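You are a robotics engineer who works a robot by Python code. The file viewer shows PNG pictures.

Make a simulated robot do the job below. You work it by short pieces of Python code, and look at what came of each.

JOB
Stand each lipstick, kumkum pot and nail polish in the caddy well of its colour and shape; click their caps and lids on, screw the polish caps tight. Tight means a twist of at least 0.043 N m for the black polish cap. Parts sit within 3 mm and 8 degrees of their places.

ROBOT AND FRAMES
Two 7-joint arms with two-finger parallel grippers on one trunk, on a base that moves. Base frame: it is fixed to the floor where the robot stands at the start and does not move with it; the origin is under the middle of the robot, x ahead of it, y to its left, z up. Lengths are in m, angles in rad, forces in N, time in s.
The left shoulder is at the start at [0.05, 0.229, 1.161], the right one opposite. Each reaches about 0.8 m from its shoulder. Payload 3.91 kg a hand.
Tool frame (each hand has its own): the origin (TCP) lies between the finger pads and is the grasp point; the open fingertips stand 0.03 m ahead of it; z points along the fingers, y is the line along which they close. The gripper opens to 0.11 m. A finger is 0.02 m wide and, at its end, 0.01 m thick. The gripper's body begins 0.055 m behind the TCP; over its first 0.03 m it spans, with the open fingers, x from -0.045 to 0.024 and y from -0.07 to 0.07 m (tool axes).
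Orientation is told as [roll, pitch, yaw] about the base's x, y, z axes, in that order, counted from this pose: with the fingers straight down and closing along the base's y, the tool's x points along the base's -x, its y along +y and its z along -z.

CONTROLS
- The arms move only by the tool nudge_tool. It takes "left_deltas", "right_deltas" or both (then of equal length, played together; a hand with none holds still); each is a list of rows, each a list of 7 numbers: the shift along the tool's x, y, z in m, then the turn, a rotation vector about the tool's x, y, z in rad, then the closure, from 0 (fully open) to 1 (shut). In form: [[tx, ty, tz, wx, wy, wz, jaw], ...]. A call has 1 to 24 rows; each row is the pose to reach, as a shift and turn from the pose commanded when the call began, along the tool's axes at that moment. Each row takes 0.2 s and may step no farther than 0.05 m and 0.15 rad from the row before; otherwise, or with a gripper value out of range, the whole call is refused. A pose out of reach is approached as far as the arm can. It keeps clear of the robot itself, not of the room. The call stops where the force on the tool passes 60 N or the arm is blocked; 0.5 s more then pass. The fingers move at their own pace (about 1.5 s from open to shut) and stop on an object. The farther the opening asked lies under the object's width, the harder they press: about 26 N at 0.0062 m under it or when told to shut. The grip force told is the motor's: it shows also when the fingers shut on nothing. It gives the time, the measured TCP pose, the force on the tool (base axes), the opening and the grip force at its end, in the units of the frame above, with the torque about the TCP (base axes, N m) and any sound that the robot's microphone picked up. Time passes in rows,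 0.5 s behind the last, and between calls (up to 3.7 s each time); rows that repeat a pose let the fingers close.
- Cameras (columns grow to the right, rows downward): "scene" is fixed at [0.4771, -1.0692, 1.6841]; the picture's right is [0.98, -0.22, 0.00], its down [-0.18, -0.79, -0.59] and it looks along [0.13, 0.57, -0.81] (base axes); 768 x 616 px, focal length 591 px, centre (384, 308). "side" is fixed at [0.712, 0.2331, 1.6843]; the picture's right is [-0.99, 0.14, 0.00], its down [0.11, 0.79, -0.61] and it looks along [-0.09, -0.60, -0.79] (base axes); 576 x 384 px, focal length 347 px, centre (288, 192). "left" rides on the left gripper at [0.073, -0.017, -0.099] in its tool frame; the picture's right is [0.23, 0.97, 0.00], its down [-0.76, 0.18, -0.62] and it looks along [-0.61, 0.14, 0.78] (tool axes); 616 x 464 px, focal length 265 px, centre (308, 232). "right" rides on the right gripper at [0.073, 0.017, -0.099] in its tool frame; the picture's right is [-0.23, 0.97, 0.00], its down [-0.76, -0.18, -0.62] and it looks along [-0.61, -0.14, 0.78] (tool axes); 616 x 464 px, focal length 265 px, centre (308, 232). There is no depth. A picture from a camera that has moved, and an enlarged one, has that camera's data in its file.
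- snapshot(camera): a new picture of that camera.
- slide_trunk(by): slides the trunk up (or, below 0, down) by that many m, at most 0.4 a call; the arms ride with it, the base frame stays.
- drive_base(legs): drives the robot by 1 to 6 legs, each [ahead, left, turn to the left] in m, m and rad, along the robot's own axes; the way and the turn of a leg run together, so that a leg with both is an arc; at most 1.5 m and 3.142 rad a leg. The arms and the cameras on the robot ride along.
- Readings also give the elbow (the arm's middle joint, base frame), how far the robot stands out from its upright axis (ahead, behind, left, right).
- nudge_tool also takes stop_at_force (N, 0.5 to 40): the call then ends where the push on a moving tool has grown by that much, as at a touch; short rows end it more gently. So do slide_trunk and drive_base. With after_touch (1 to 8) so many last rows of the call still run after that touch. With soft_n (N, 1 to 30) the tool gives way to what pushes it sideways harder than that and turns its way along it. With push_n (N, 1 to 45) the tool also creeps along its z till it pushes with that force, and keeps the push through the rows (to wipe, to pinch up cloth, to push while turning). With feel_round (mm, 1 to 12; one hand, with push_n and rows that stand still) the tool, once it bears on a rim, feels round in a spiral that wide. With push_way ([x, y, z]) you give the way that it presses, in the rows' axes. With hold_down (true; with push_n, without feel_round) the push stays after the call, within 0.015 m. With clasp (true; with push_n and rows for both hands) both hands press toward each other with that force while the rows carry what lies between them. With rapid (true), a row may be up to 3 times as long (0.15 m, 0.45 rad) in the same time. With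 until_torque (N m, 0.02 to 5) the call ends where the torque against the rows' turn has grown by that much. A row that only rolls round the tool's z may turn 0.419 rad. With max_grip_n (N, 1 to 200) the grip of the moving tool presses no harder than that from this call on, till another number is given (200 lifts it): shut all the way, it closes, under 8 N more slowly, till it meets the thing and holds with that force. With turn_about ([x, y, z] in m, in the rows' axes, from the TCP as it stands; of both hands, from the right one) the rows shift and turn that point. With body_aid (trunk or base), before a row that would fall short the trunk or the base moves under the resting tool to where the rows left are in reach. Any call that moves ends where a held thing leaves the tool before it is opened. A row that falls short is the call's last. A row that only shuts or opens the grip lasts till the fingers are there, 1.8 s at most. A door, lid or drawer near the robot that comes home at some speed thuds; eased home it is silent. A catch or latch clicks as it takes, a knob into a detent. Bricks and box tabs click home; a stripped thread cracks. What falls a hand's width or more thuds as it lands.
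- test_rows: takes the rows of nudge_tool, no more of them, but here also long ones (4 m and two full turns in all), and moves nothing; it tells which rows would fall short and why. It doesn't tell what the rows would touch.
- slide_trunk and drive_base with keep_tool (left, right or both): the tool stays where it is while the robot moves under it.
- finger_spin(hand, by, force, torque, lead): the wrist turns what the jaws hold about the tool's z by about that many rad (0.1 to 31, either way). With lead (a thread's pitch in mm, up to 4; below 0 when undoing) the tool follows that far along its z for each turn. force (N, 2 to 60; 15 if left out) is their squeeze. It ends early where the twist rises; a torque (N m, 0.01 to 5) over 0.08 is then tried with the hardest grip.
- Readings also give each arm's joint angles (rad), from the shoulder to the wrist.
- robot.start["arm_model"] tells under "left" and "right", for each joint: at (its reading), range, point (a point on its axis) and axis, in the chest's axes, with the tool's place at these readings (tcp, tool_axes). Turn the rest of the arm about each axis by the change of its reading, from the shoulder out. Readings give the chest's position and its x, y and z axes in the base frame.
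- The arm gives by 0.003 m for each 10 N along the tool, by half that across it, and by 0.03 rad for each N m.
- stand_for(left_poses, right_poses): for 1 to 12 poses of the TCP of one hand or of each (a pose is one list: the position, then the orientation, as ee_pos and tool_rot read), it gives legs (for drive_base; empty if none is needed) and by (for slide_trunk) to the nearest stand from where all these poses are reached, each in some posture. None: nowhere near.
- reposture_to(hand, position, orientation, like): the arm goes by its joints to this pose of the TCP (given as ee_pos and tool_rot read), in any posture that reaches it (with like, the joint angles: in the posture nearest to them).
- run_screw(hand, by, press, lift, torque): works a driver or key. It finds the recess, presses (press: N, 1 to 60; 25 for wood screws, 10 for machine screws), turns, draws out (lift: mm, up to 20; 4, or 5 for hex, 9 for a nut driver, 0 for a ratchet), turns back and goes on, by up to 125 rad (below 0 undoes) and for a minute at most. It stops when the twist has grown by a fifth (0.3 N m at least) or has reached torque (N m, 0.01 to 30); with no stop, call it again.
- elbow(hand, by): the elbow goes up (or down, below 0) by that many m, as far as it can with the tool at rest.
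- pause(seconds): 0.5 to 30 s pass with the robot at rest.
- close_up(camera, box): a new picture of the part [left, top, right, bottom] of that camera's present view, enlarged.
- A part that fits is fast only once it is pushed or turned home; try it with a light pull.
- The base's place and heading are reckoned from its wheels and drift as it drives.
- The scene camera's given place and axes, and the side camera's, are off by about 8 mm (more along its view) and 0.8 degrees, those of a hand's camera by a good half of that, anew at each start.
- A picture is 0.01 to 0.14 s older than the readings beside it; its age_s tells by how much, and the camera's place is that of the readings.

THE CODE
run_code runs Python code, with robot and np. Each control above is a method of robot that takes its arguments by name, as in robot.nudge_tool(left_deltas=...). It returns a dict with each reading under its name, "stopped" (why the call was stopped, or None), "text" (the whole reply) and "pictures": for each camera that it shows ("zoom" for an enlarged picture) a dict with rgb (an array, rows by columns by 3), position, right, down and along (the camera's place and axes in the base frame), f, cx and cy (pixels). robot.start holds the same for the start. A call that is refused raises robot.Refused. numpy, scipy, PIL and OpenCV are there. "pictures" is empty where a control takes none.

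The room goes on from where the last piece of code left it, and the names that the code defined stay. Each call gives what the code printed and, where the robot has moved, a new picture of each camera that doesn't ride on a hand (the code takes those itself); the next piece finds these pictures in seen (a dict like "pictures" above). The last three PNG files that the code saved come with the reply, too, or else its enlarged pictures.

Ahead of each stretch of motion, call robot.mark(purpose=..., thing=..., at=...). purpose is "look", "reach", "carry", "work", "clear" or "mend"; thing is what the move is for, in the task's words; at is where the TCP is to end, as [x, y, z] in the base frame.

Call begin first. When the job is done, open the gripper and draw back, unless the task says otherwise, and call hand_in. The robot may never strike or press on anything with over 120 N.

Request:
begin()

```text
The code runs in /workdir/runs/start0.
clock: 0.0
left_ee_pos: [0.4647, -0.0056, 1.0588]
left_tool_rot: [0.0, -0.001, -0.002]
left_ft_force: [-0.4, -0.7, -0.2]
left_torque: [0.02, 0.03, -0.01]
left_opening: 0.1101
left_grasp_force: 0.2
left_joint angles: [1.833, 0.201, -1.642, 1.442, -1.314, 1.587, -1.908]
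left_elbow: [0.3457, 0.2719, 1.2402]
right_ee_pos: [0.2916, -0.3651, 1.1055]
right_tool_rot: [0.0, 0.0, 0.0]
right_ft_force: [0.2, 0.8, -0.1]
right_torque: [-0.02, -0.02, 0.02]
right_opening: 0.1097
right_grasp_force: 0.0
right_joint angles: [1.093, 1.506, -0.56, 2.215, -1.255, 2.009, -2.379]
right_elbow: [0.0861, -0.5374, 1.1623]
trunk travel left (down, up): [-0.381, 0.122]
robot x, y, heading: [0.0002, -0.001, -0.003]
stands out: [0.51, 0.295, 0.33, 0.602]
chest position: [0.0008, -0.0001, 1.1607]
chest axes: [[1.0, 0.0, 0.0], [0.0, 1.0, 0.0], [0.0, 0.0, 1.0]]
at 0 s; pictures: scene, side
```

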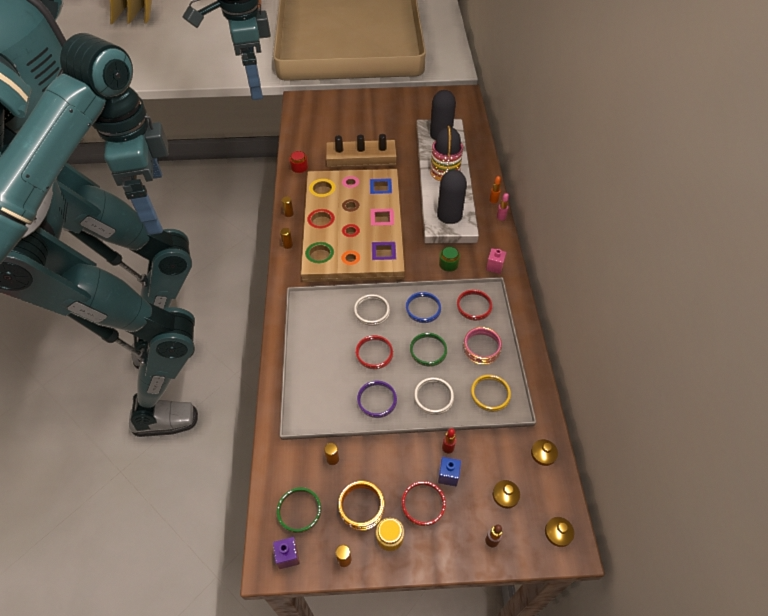

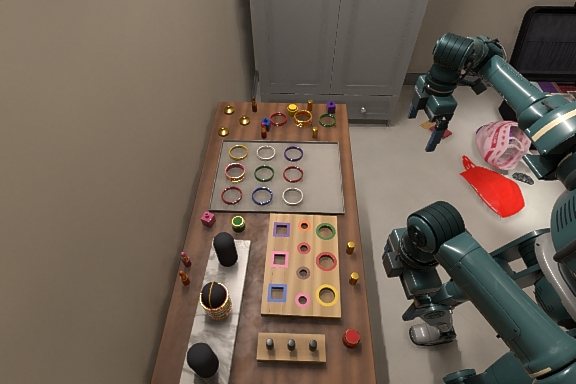

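```python
from PIL import Image
print(robot.start.keys())
for k,v in robot.start.items():
    if k not in('pictures','text'): print(k,v)
for k,p in robot.start['pictures'].items():
    print(k,{a:b for a,b in p.items() if a!='rgb'})
r=robot.close_up(camera='scene',box=[270,110,420,290])
print({a:b for a,b in r['pictures']['zoom'].items() if a!='rgb'}, r['pictures']['zoom']['rgb'].shape)
r=robot.close_up(camera='scene',box=[400,140,560,290])
r=robot.close_up(camera='scene',box=[250,410,600,600])
```

```text
dict_keys(['stopped', 'text', 'clock', 'left_ee_pos', 'left_tool_rot', 'left_ft_force', 'left_torque', 'left_opening', 'left_grasp_force', 'left_joint angles', 'left_elbow', 'right_ee_pos', 'right_tool_rot', 'right_ft_force', 'right_torque', 'right_opening', 'right_grasp_force', 'right_joint angles', 'right_elbow', 'trunk travel left (down, up)', 'robot x, y, heading', 'stands out', 'chest position', 'chest axes', 'pictures', 'arm_model'])
stopped None
clock 0.0
left_ee_pos [0.4647, -0.0056, 1.0588]
left_tool_rot [0.0, -0.001, -0.002]
left_ft_force [-0.4, -0.7, -0.2]
left_torque [0.02, 0.03, -0.01]
left_opening 0.1101
left_grasp_force 0.2
left_joint angles [1.833, 0.201, -1.642, 1.442, -1.314, 1.587, -1.908]
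left_elbow [0.3457, 0.2719, 1.2402]
right_ee_pos [0.2916, -0.3651, 1.1055]
right_tool_rot [0.0, 0.0, 0.0]
right_ft_force [0.2, 0.8, -0.1]
right_torque [-0.02, -0.02, 0.02]
right_opening 0.1097
right_grasp_force 0.0
right_joint angles [1.093, 1.506, -0.56, 2.215, -1.255, 2.009, -2.379]
right_elbow [0.0861, -0.5374, 1.1623]
trunk travel left (down, up) [-0.381, 0.122]
robot x, y, heading [0.0002, -0.001, -0.003]
stands out [0.51, 0.295, 0.33, 0.602]
chest position [0.0008, -0.0001, 1.1607]
chest axes [[1.0, 0.0, 0.0], [0.0, 1.0, 0.0], [0.0, 0.0, 1.0]]
arm_model {'left': {'at': [1.83225, 0.20141, -1.64218, 1.44164, -1.31458, 1.58598, -1.90817], 'range': [[-1.15192, 2.96706], [-0.40143, 2.56563], [-2.56563, 2.56563], [0.03491, 2.51327], [-2.86234, 2.86234], [-2.00713, 2.00713], [-3.00197, 3.00197]], 'point': [[0.05, 0.1646, 0.0], [0.05, 0.229, 0.0], [0.138, 0.2476, 0.0236], [0.3476, 0.2715, 0.0782], [0.3977, 0.1874, 0.0847], [0.4653, -0.0051, 0.0879], [0.4653, -0.0051, 0.0329]], 'axis': [[0.0, -1.0, 0.0], [-0.2585, 0.0, 0.966], [-0.9465, -0.2, -0.2533], [0.2441, 0.0699, -0.9672], [-0.3313, 0.9434, -0.0155], [0.9435, 0.3313, 0.0], [0.0, 0.0002, 1.0]], 'slides': [False, False, False, False, False, False, False], 'tcp': [0.4653, -0.0051, -0.1021], 'tool_axes': [[-1.0, -0.0004, 0.0], [-0.0004, 1.0, -0.0002], [0.0, -0.0002, -1.0]]}, 'right': {'at': [1.09275, 1.50674, -0.55973, 2.2143, -1.25454, 2.00922, -2.37819], 'range': [[-1.15192, 2.96706], [-0.40143, 2.56563], [-2.56563, 2.56563], [0.03491, 2.51327], [-2.86234, 2.86234], [-2.00713, 2.00713], [-3.00197, 3.00197]], 'point': [[0.05, -0.1646, 0.0], [0.05, -0.229, 0.0], [0.0553, -0.3218, -0.0027], [0.0848, -0.5377, 0.001], [0.1588, -0.4932, 0.0474], [0.2923, -0.3655, 0.1341], [0.2923, -0.3655, 0.0791]], 'axis': [[0.0, -1.0, 0.0],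 [-0.4601, 0.0, -0.8879], [0.0568, -0.998, -0.0294], [-0.5066, -0.0542, 0.8605], [0.6542, 0.6259, 0.4246], [-0.6913, 0.7225, -0.0001], [0.0001, 0.0, -1.0]], 'slides': [False, False, False, False, False, False, False], 'tcp': [0.2923, -0.3655, -0.0559], 'tool_axes': [[-1.0, 0.0001, -0.0001], [0.0001, 1.0, 0.0], [0.0001, 0.0, -1.0]]}}
scene {'position': array([ 0.4771, -1.0692,  1.6841]), 'right': array([ 0.9756, -0.2196,  0.    ]), 'down': array([-0.1777, -0.7892, -0.5878]), 'along': array([ 0.1291,  0.5735, -0.809 ]), 'f': 591.3, 'cx': 384.0, 'cy': 308.0, 'age_s': 0.041}
right {'position': array([ 0.2195, -0.3479,  1.205 ]), 'right': array([2.278e-01, 9.737e-01, 1.000e-04]), 'down': array([ 0.7617, -0.1782,  0.623 ]), 'along': array([ 0.6065, -0.1419, -0.7822]), 'f': 264.9, 'cx': 308.0, 'cy': 232.0, 'age_s': 0.021}
left {'position': array([ 0.3906, -0.022 ,  1.157 ]), 'right': array([-2.279e-01,  9.737e-01,  3.000e-04]), 'down': array([0.762 , 0.1781, 0.6225]), 'along': array([ 0.6061,  0.1421, -0.7826]), 'f': 264.9, 'cx': 308.0, 'cy': 232.0, 'age_s': 0.032}
side {'position': array([0.712 , 0.2331, 1.6843]), 'right': array([-0.9901,  0.1404,  0.    ]), 'down': array([ 0.1115,  0.7862, -0.6078]), 'along': array([-0.0853, -0.6018, -0.7941]), 'f': 346.8, 'cx': 288.0, 'cy': 192.0, 'age_s': 0.047}
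{'position': array([ 0.4771, -1.0692,  1.6841]), 'right': array([ 0.9756, -0.2196,  0.    ]), 'down': array([-0.1777, -0.7892, -0.5878]), 'along': array([ 0.1291,  0.5735, -0.809 ]), 'f': 2023.4, 'cx': 517.5, 'cy': 677.6, 'age_s': 0.041} (616, 768, 3)
at 0 s; pictures: 002_zoom.png, 003_zoom.png, 004_zoom.png
```

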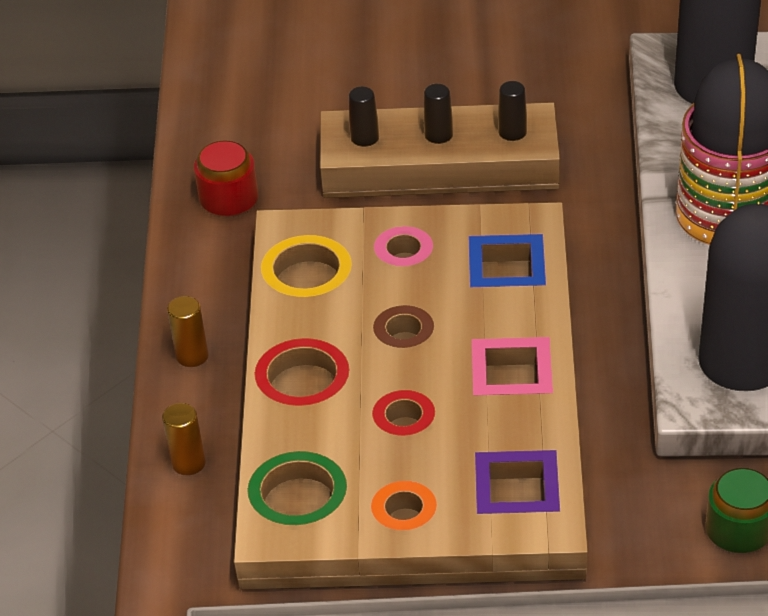

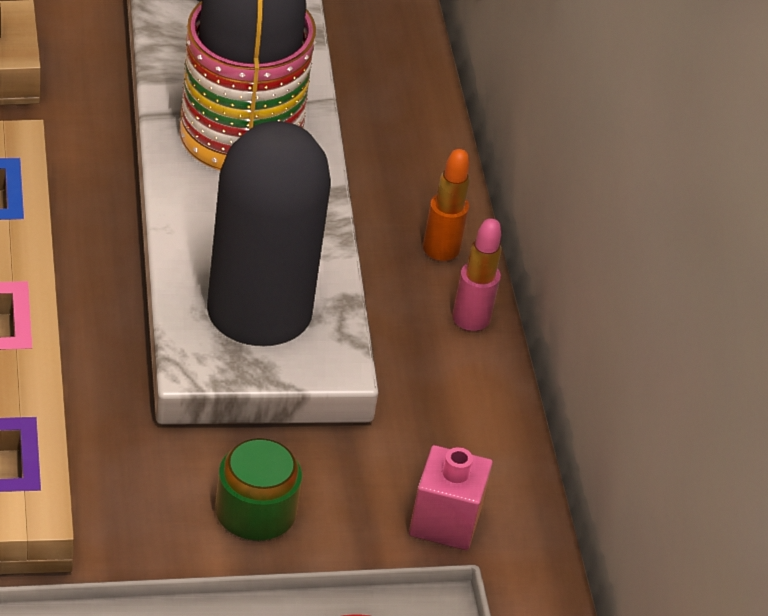

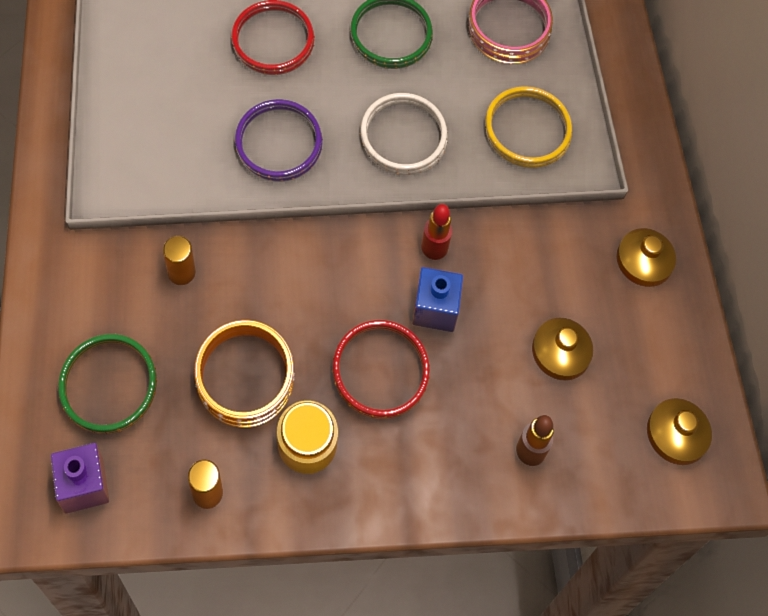

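```python
import cv2, pickle
def save(p,name,scale=1):
    im=Image.fromarray(p['rgb'] if isinstance(p,dict) else p)
    if scale!=1: im=im.resize((int(im.width*scale),int(im.height*scale)),Image.LANCZOS)
    im.save(name)
def meta(p): return {a:b for a,b in p.items() if a!='rgb'}
L0=robot.snapshot(camera='left')['pictures']['left']
R0=robot.snapshot(camera='right')['pictures']['right']
save(L0,'L0.png',1.6); save(R0,'R0.png',1.6)
print(meta(L0));print(meta(R0))
```

```text
{'position': array([ 0.3906, -0.022 ,  1.157 ]), 'right': array([-2.279e-01,  9.737e-01,  3.000e-04]), 'down': array([0.762 , 0.1781, 0.6225]), 'along': array([ 0.6061,  0.1421, -0.7826]), 'f': 264.9, 'cx': 308.0, 'cy': 232.0, 'age_s': 0.032}
{'position': array([ 0.2195, -0.3479,  1.205 ]), 'right': array([2.278e-01, 9.737e-01, 1.000e-04]), 'down': array([ 0.7617, -0.1782,  0.623 ]), 'along': array([ 0.6065, -0.1419, -0.7822]), 'f': 264.9, 'cx': 308.0, 'cy': 232.0, 'age_s': 0.021}
at 0 s; pictures: L0.png, R0.png
```

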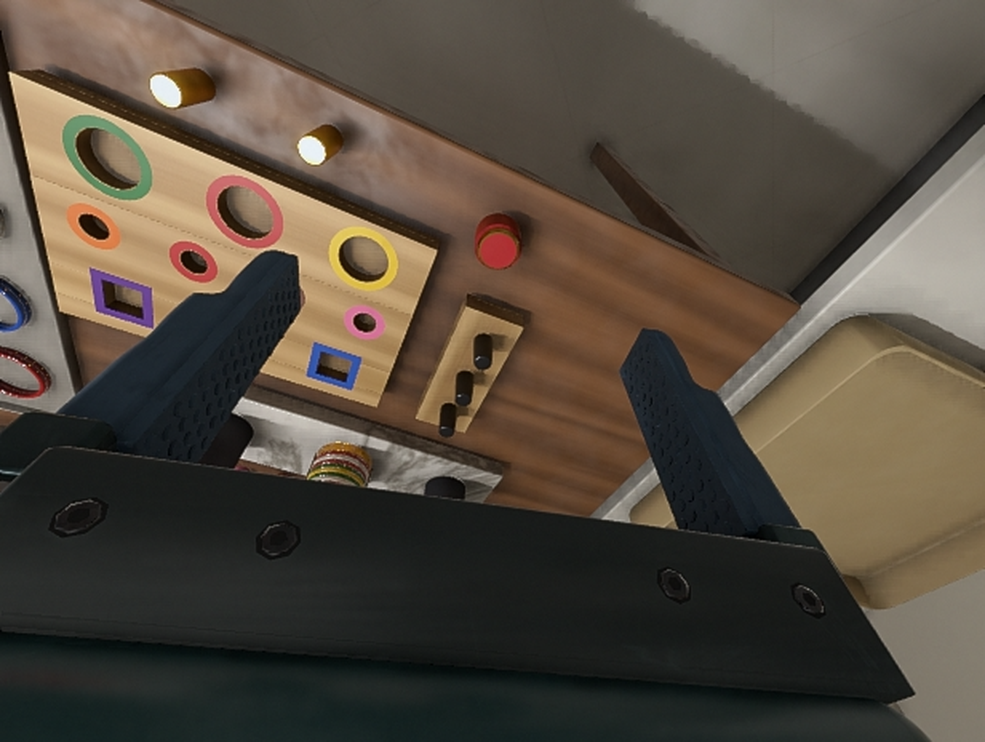

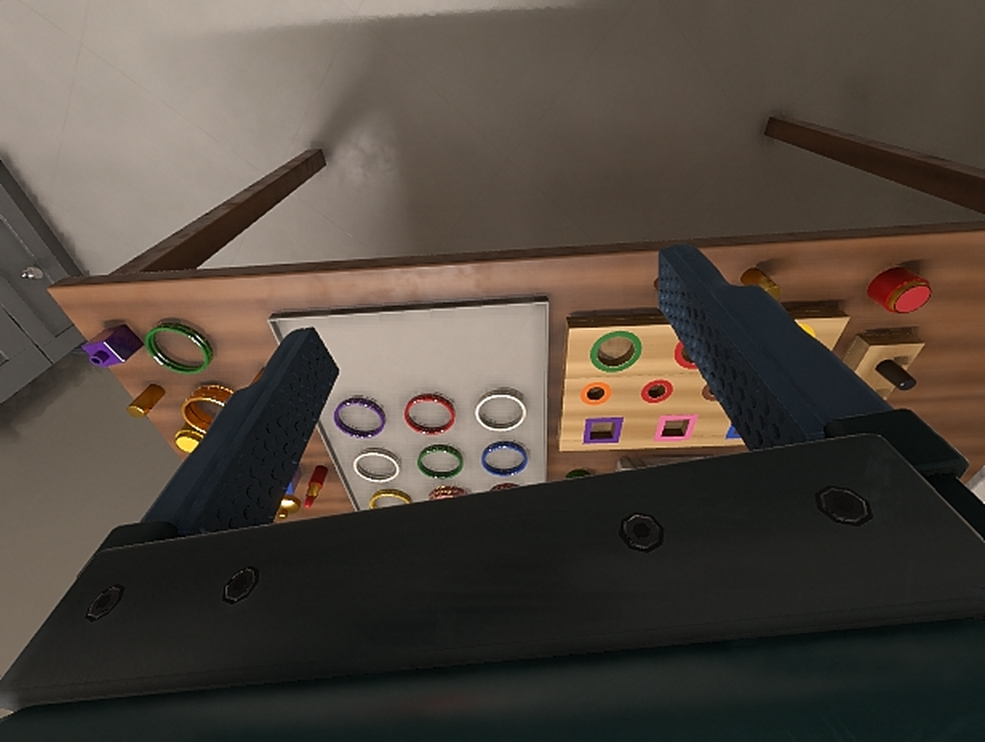

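```python
def zoom(cam,box):
    return robot.close_up(camera=cam,box=list(box))['pictures']['zoom']
SA=zoom('side',[240,205,375,375]); SB=zoom('side',[160,195,280,305]); SC=zoom('side',[210,85,350,160])
for p in (SA,SB,SC): print(meta(p),p['rgb'].shape)
```

```text
{'position': array([0.712 , 0.2331, 1.6843]), 'right': array([-0.9901,  0.1404,  0.    ]), 'down': array([ 0.1115,  0.7862, -0.6078]), 'along': array([-0.0853, -0.6018, -0.7941]), 'f': 783.4, 'cx': 244.0, 'cy': -29.4, 'age_s': 0.047} (384, 576, 3)
{'position': array([0.712 , 0.2331, 1.6843]), 'right': array([-0.9901,  0.1404,  0.    ]), 'down': array([ 0.1115,  0.7862, -0.6078]), 'along': array([-0.0853, -0.6018, -0.7941]), 'f': 1210.7, 'cx': 525.4, 'cy': -10.5, 'age_s': 0.047} (384, 576, 3)
{'position': array([0.712 , 0.2331, 1.6843]), 'right': array([-0.9901,  0.1404,  0.    ]), 'down': array([ 0.1115,  0.7862, -0.6078]), 'along': array([-0.0853, -0.6018, -0.7941]), 'f': 1426.9, 'cx': 320.9, 'cy': 477.9, 'age_s': 0.047} (384, 576, 3)
at 0 s; pictures: 007_zoom.png, 008_zoom.png, 009_zoom.png
```

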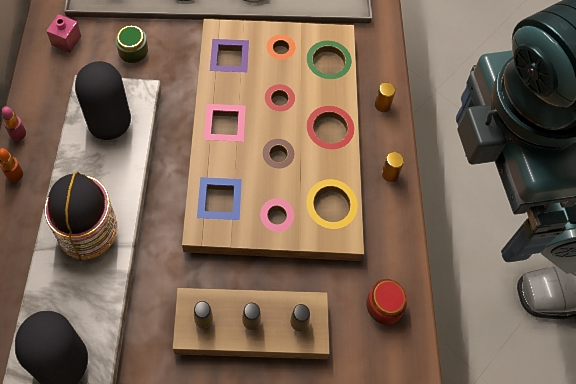

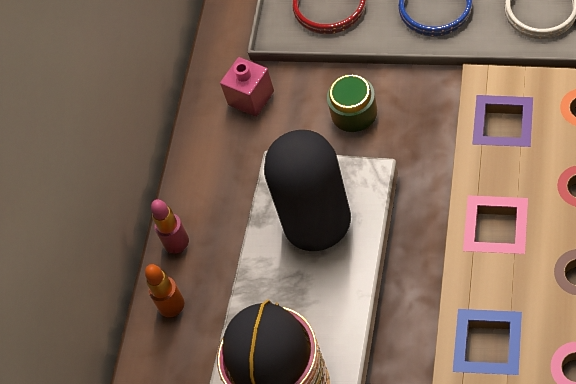

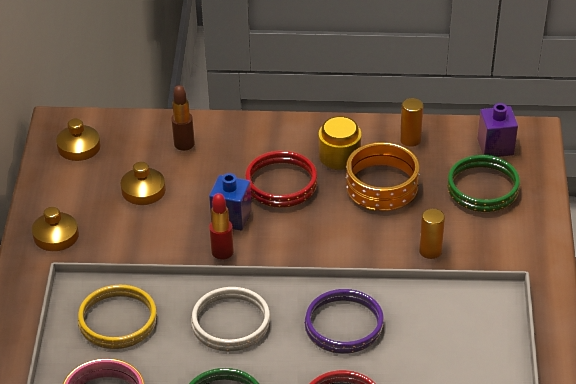

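```python
import time
from scipy.spatial.transform import Rotation as Rot
from scipy.optimize import least_squares
np.set_printoptions(precision=4,suppress=True,linewidth=150)
def Rm(p): 
    M=np.array([p['right'],p['down'],p['along']],float)
    u,s,vt=np.linalg.svd(M); return u@vt
def ray(p,u,v):
    d=Rm(p).T@np.array([(u-p['cx'])/p['f'],(v-p['cy'])/p['f'],1.0]); return np.array(p['position'],float),d/np.linalg.norm(d)
def proj(p,X):
    X=np.asarray(X,float); c=(X-p['position'])@Rm(p).T
    return np.stack([p['cx']+p['f']*c[...,0]/c[...,2],p['cy']+p['f']*c[...,1]/c[...,2]],-1)
def onz(p,u,v,z):
    o,d=ray(p,u,v); return o+d*(z-o[2])/d[2]
def tri(obs):
    A=np.zeros((3,3));b=np.zeros(3);rs=[]
    for p,u,v in obs:
        o,d=ray(p,u,v);M=np.eye(3)-np.outer(d,d);A+=M;b+=M@o;rs.append((o,M))
    X=np.linalg.solve(A,b)
    return X,[round(float(np.linalg.norm(M@(X-o))),4) for o,M in rs]
SC0=robot.start['pictures']['scene'];SI0=robot.start['pictures']['side']
pts={'wg':((319.5,252.5),(325.5,231.3),(107/1.6,157/1.6),(616/1.6,351/1.6)),
'wy':((322,187.5),(327,295.5),(363/1.6,258/1.6),None),
'wo':((350.5,257.5),(304.5,226),(94/1.6,226/1.6),(596/1.6,392/1.6)),
'wpur':((384,251),(282,230),(122/1.6,297/1.6),(603/1.6,430/1.6)),
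'wblue':((381,186),(277,293),(334/1.6,366/1.6),None),
'redpot':((298,156),(352,336),(498/1.6,250/1.6),(913/1.6,299/1.6)),
'tablecorner':((241,594),(346,103),None,(49/1.6,287/1.6)),
'bangle':((372,308),(292.5,196),None,(501/1.6,411/1.6))}
for k,v in pts.items():
    print(k,tri([(p,*uv) for p,uv in zip((SC0,SI0,L0,R0),v) if uv]), tri([(p,*uv) for p,uv in zip((SC0,SI0),v) if uv]))
```

```text
wg (array([ 0.5268, -0.2798,  0.8064]), [0.0067, 0.0061, 0.007, 0.0064]) (array([ 0.5252, -0.2787,  0.7962]), [0.0018, 0.0018])
wy (array([ 0.563 , -0.0931,  0.7978]), [0.005, 0.0064, 0.0079]) (array([ 0.5605, -0.0884,  0.7911]), [0.0019, 0.0019])
wo (array([ 0.5848, -0.3065,  0.8068]), [0.0071, 0.0064, 0.0069, 0.0056]) (array([ 0.5834, -0.3053,  0.7964]), [0.0022, 0.0022])
wpur (array([ 0.6527, -0.3034,  0.8069]), [0.0076, 0.0074, 0.0074, 0.0071]) (array([ 0.6521, -0.3018,  0.7949]), [0.0022, 0.0022])
wblue (array([ 0.6905, -0.1173,  0.8   ]), [0.0066, 0.0067, 0.008]) (array([ 0.689 , -0.1129,  0.7919]), [0.0033, 0.0033])
redpot (array([0.5262, 0.0201, 0.8088]), [0.0101, 0.0042, 0.0062, 0.0093]) (array([0.5226, 0.0215, 0.796 ]), [0.0012, 0.0012])
tablecorner (array([ 0.3187, -0.8675,  0.7856]), [0.0004, 0.0015, 0.0014]) (array([ 0.318 , -0.8675,  0.784 ]), [0.0004, 0.0004])
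bangle (array([ 0.6028, -0.4278,  0.7914]), [0.0056, 0.0022, 0.005]) (array([ 0.6009, -0.4285,  0.7867]), [0.0026, 0.0026])
at 0 s; pictures: none, as the robot has not moved
```

```python
CAMSZ={'scene':(768,616),'side':(576,384),'left':(616,464),'right':(616,464)}
CAMF={'scene':591.3,'side':346.8,'left':264.9,'right':264.9}
def mosaic(cam,box,s=4):
    W,H=CAMSZ[cam]; tw,th=W/s,H/s
    l,t,r,b=box
    out=np.zeros((int((b-t)*s),int((r-l)*s),3),np.uint8)
    nx=int(np.ceil((r-l-2)/(tw-2)-1e-6)); ny=int(np.ceil((b-t-2)/(th-2)-1e-6))
    P=None
    for j in range(ny):
        for i in range(nx):
            x0=max(0,min(l+i*(tw-2),W-tw)); y0=max(0,min(t+j*(th-2),H-th))
            z=zoom(cam,[x0,y0,x0+tw,y0+th])
            if P is None:
                P=dict(z); P['f']=CAMF[cam]*s; P['cx']=(W/2-l)*s; P['cy']=(H/2-t)*s
            k=P['f']/z['f']
            A=np.array([[k,0,P['cx']-k*z['cx']+0.5*(k-1)],[0,k,P['cy']-k*z['cy']+0.5*(k-1)]])
            w=cv2.warpAffine(z['rgb'],A,(out.shape[1],out.shape[0]),flags=cv2.INTER_LINEAR,borderMode=cv2.BORDER_REPLICATE)
            m=cv2.warpAffine(np.full(z['rgb'].shape[:2],255,np.uint8),A,(out.shape[1],out.shape[0]),flags=cv2.INTER_NEAREST)>0
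            out[m]=w[m]
    P['rgb']=out; P['cam']=cam; P['box']=box; P['s']=s
    return P
z=zoom('scene',[200,100,392,254]);print(meta(z))
z=zoom('left',[100,100,254,216]);print(meta(z))
z=zoom('side',[100,100,196,164]);print(meta(z))
t0=time.time()
MS=mosaic('scene',[230,70,620,610],6); print(time.time()-t0)
MD=mosaic('side',[140,85,390,384],6); print(time.time()-t0)
ML=mosaic('left',[0,0,616,400],4); print(time.time()-t0)
MR=mosaic('right',[0,120,616,400],4); print(time.time()-t0)
save(MS,'MS.png',0.5);save(ML,'ML.png',0.7);save(MR,'MR.png',0.7)
```

```text
{'position': array([ 0.4771, -1.0692,  1.6841]), 'right': array([ 0.9756, -0.2196,  0.    ]), 'down': array([-0.1777, -0.7892, -0.5878]), 'along': array([ 0.1291,  0.5735, -0.809 ]), 'f': 2365.0, 'cx': 736.0, 'cy': 832.0, 'age_s': 0.041}
{'position': array([ 0.3906, -0.022 ,  1.157 ]), 'right': array([-0.2279,  0.9737,  0.0003]), 'down': array([0.762 , 0.1781, 0.6225]), 'along': array([ 0.6061,  0.1421, -0.7826]), 'f': 1059.5, 'cx': 832.0, 'cy': 528.0, 'age_s': 0.032}
{'position': array([0.712 , 0.2331, 1.6843]), 'right': array([-0.9901,  0.1404,  0.    ]), 'down': array([ 0.1115,  0.7862, -0.6078]), 'along': array([-0.0853, -0.6018, -0.7941]), 'f': 2080.9, 'cx': 1128.0, 'cy': 552.0, 'age_s': 0.047}
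13.866878032684326
18.558150053024292
25.98566770553589
31.540282726287842
at 0 s; pictures: MS.png, ML.png, MR.png
```

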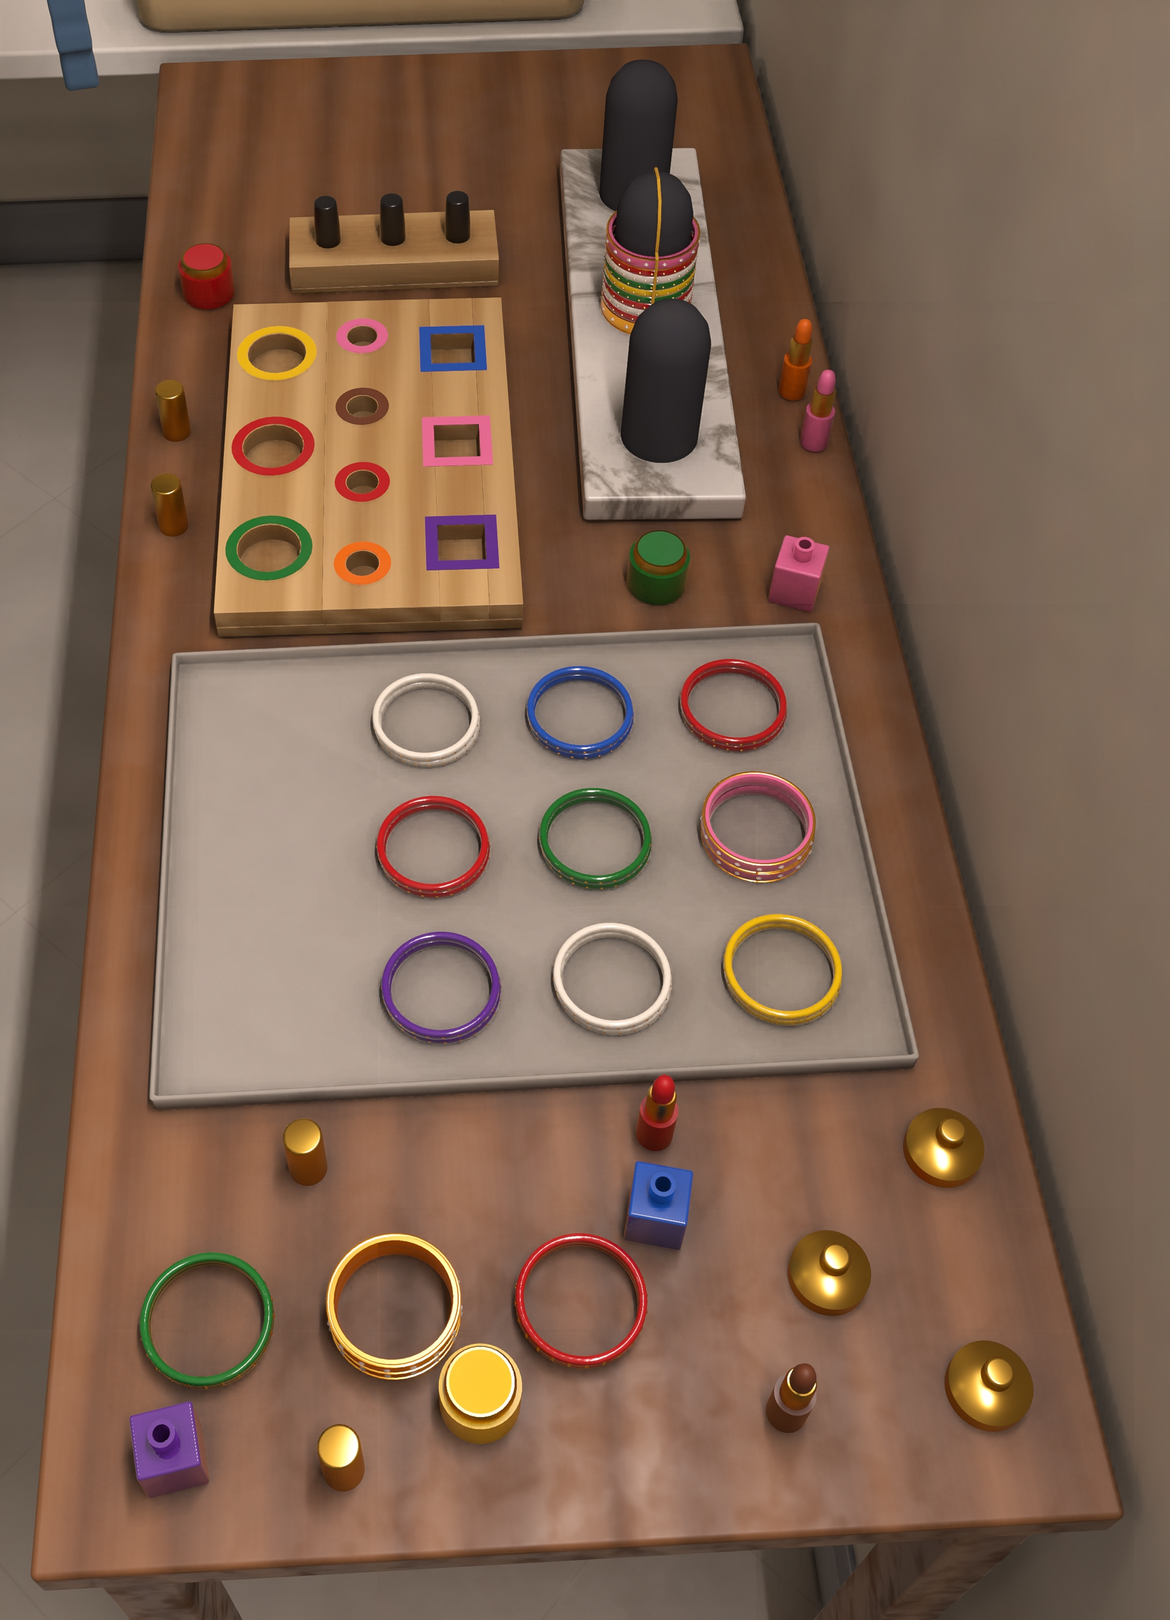

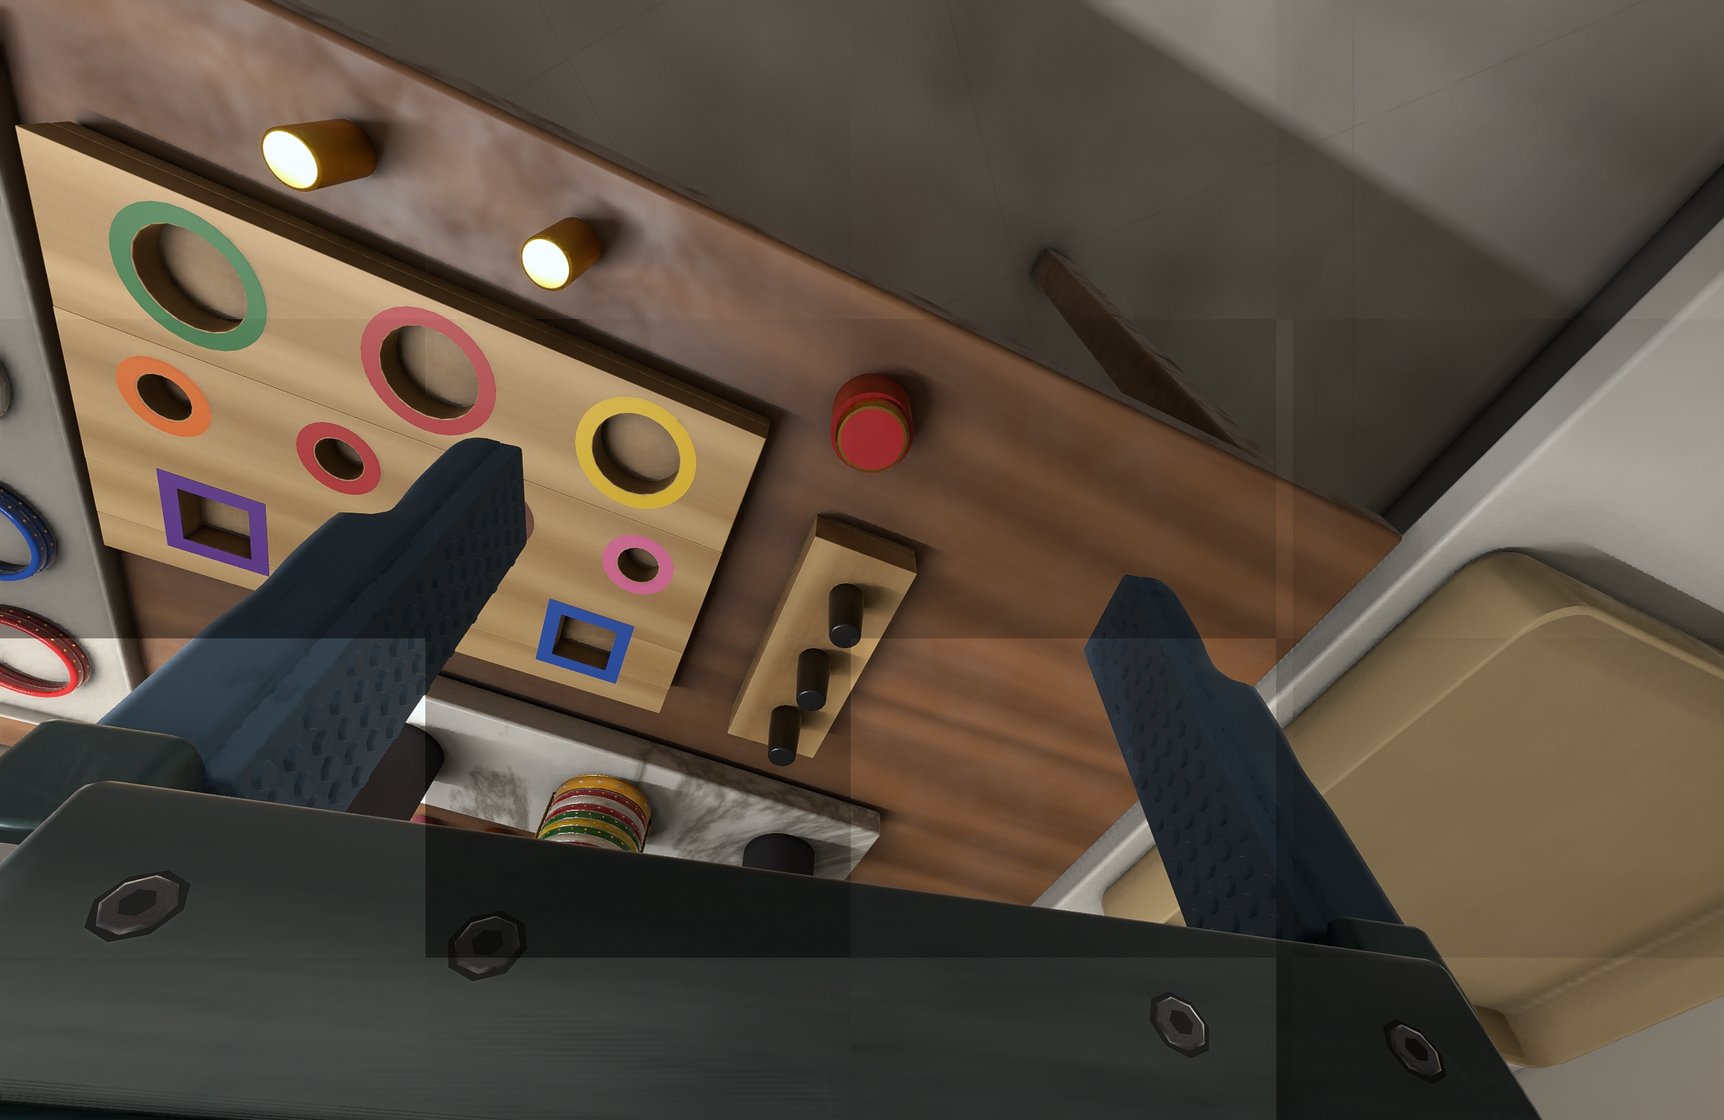

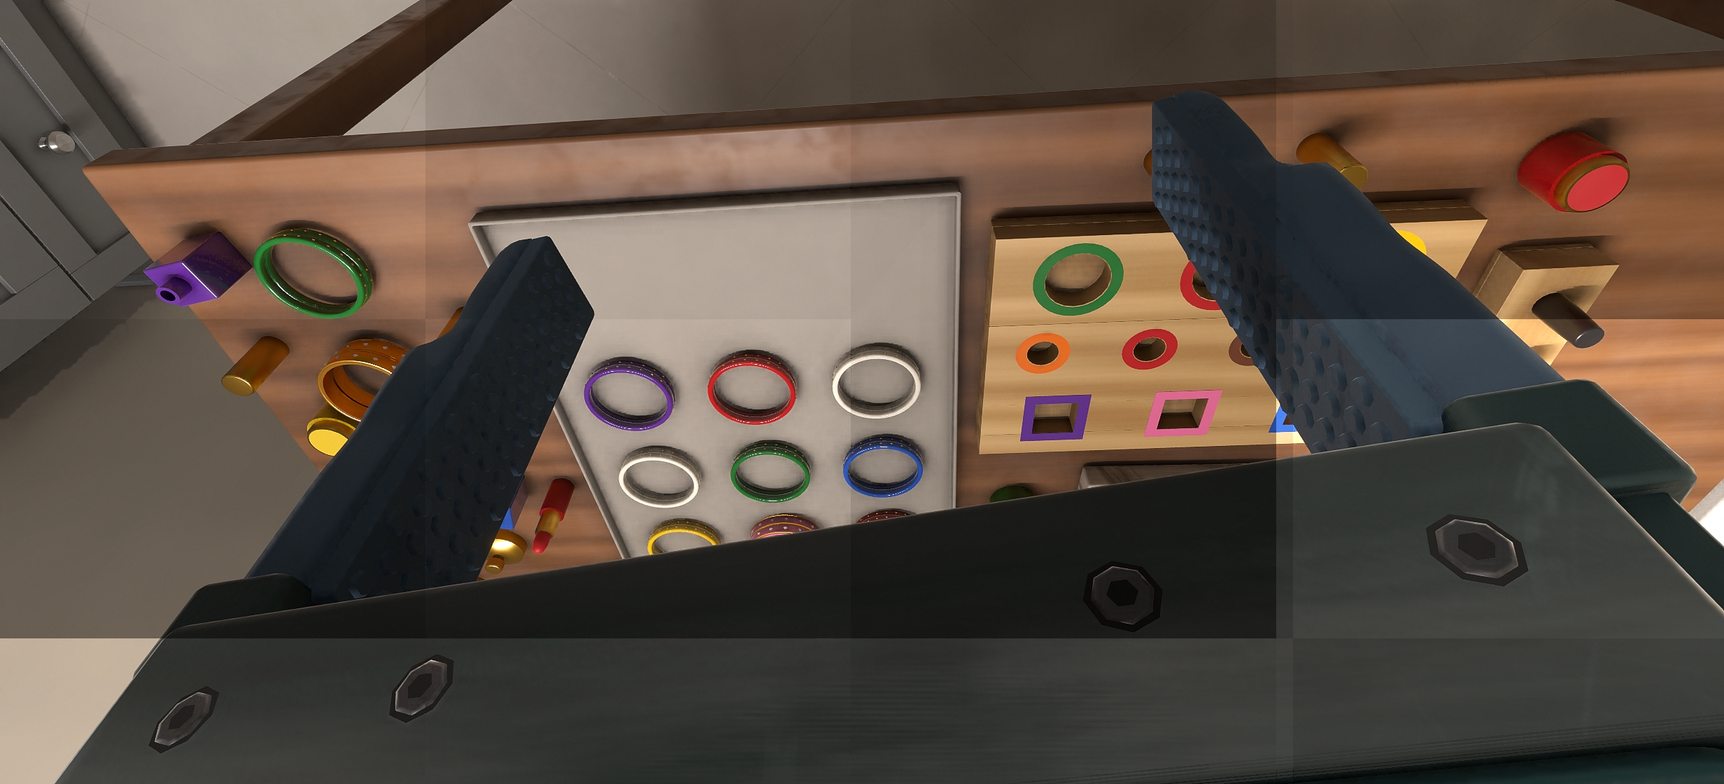

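```python
save(MD,'MD.png',1.0)
print(MS['rgb'].shape,MD['rgb'].shape,ML['rgb'].shape,MR['rgb'].shape)
print([m for m in dir(robot) if not m.startswith('_')])
print(robot.start['text'])
```

```text
(3240, 2340, 3) (1794, 1500, 3) (1600, 2464, 3) (1120, 2464, 3)
['Refused', 'start']
clock: 0.0
left_ee_pos: [0.4647, -0.0056, 1.0588]
left_tool_rot: [0.0, -0.001, -0.002]
left_ft_force: [-0.4, -0.7, -0.2]
left_torque: [0.02, 0.03, -0.01]
left_opening: 0.1101
left_grasp_force: 0.2
left_joint angles: [1.833, 0.201, -1.642, 1.442, -1.314, 1.587, -1.908]
left_elbow: [0.3457, 0.2719, 1.2402]
right_ee_pos: [0.2916, -0.3651, 1.1055]
right_tool_rot: [0.0, 0.0, 0.0]
right_ft_force: [0.2, 0.8, -0.1]
right_torque: [-0.02, -0.02, 0.02]
right_opening: 0.1097
right_grasp_force: 0.0
right_joint angles: [1.093, 1.506, -0.56, 2.215, -1.255, 2.009, -2.379]
right_elbow: [0.0861, -0.5374, 1.1623]
trunk travel left (down, up): [-0.381, 0.122]
robot x, y, heading: [0.0002, -0.001, -0.003]
stands out: [0.51, 0.295, 0.33, 0.602]
chest position: [0.0008, -0.0001, 1.1607]
chest axes: [[1.0, 0.0, 0.0], [0.0, 1.0, 0.0], [0.0, 0.0, 1.0]]
at 0 s; pictures: MD.png
```

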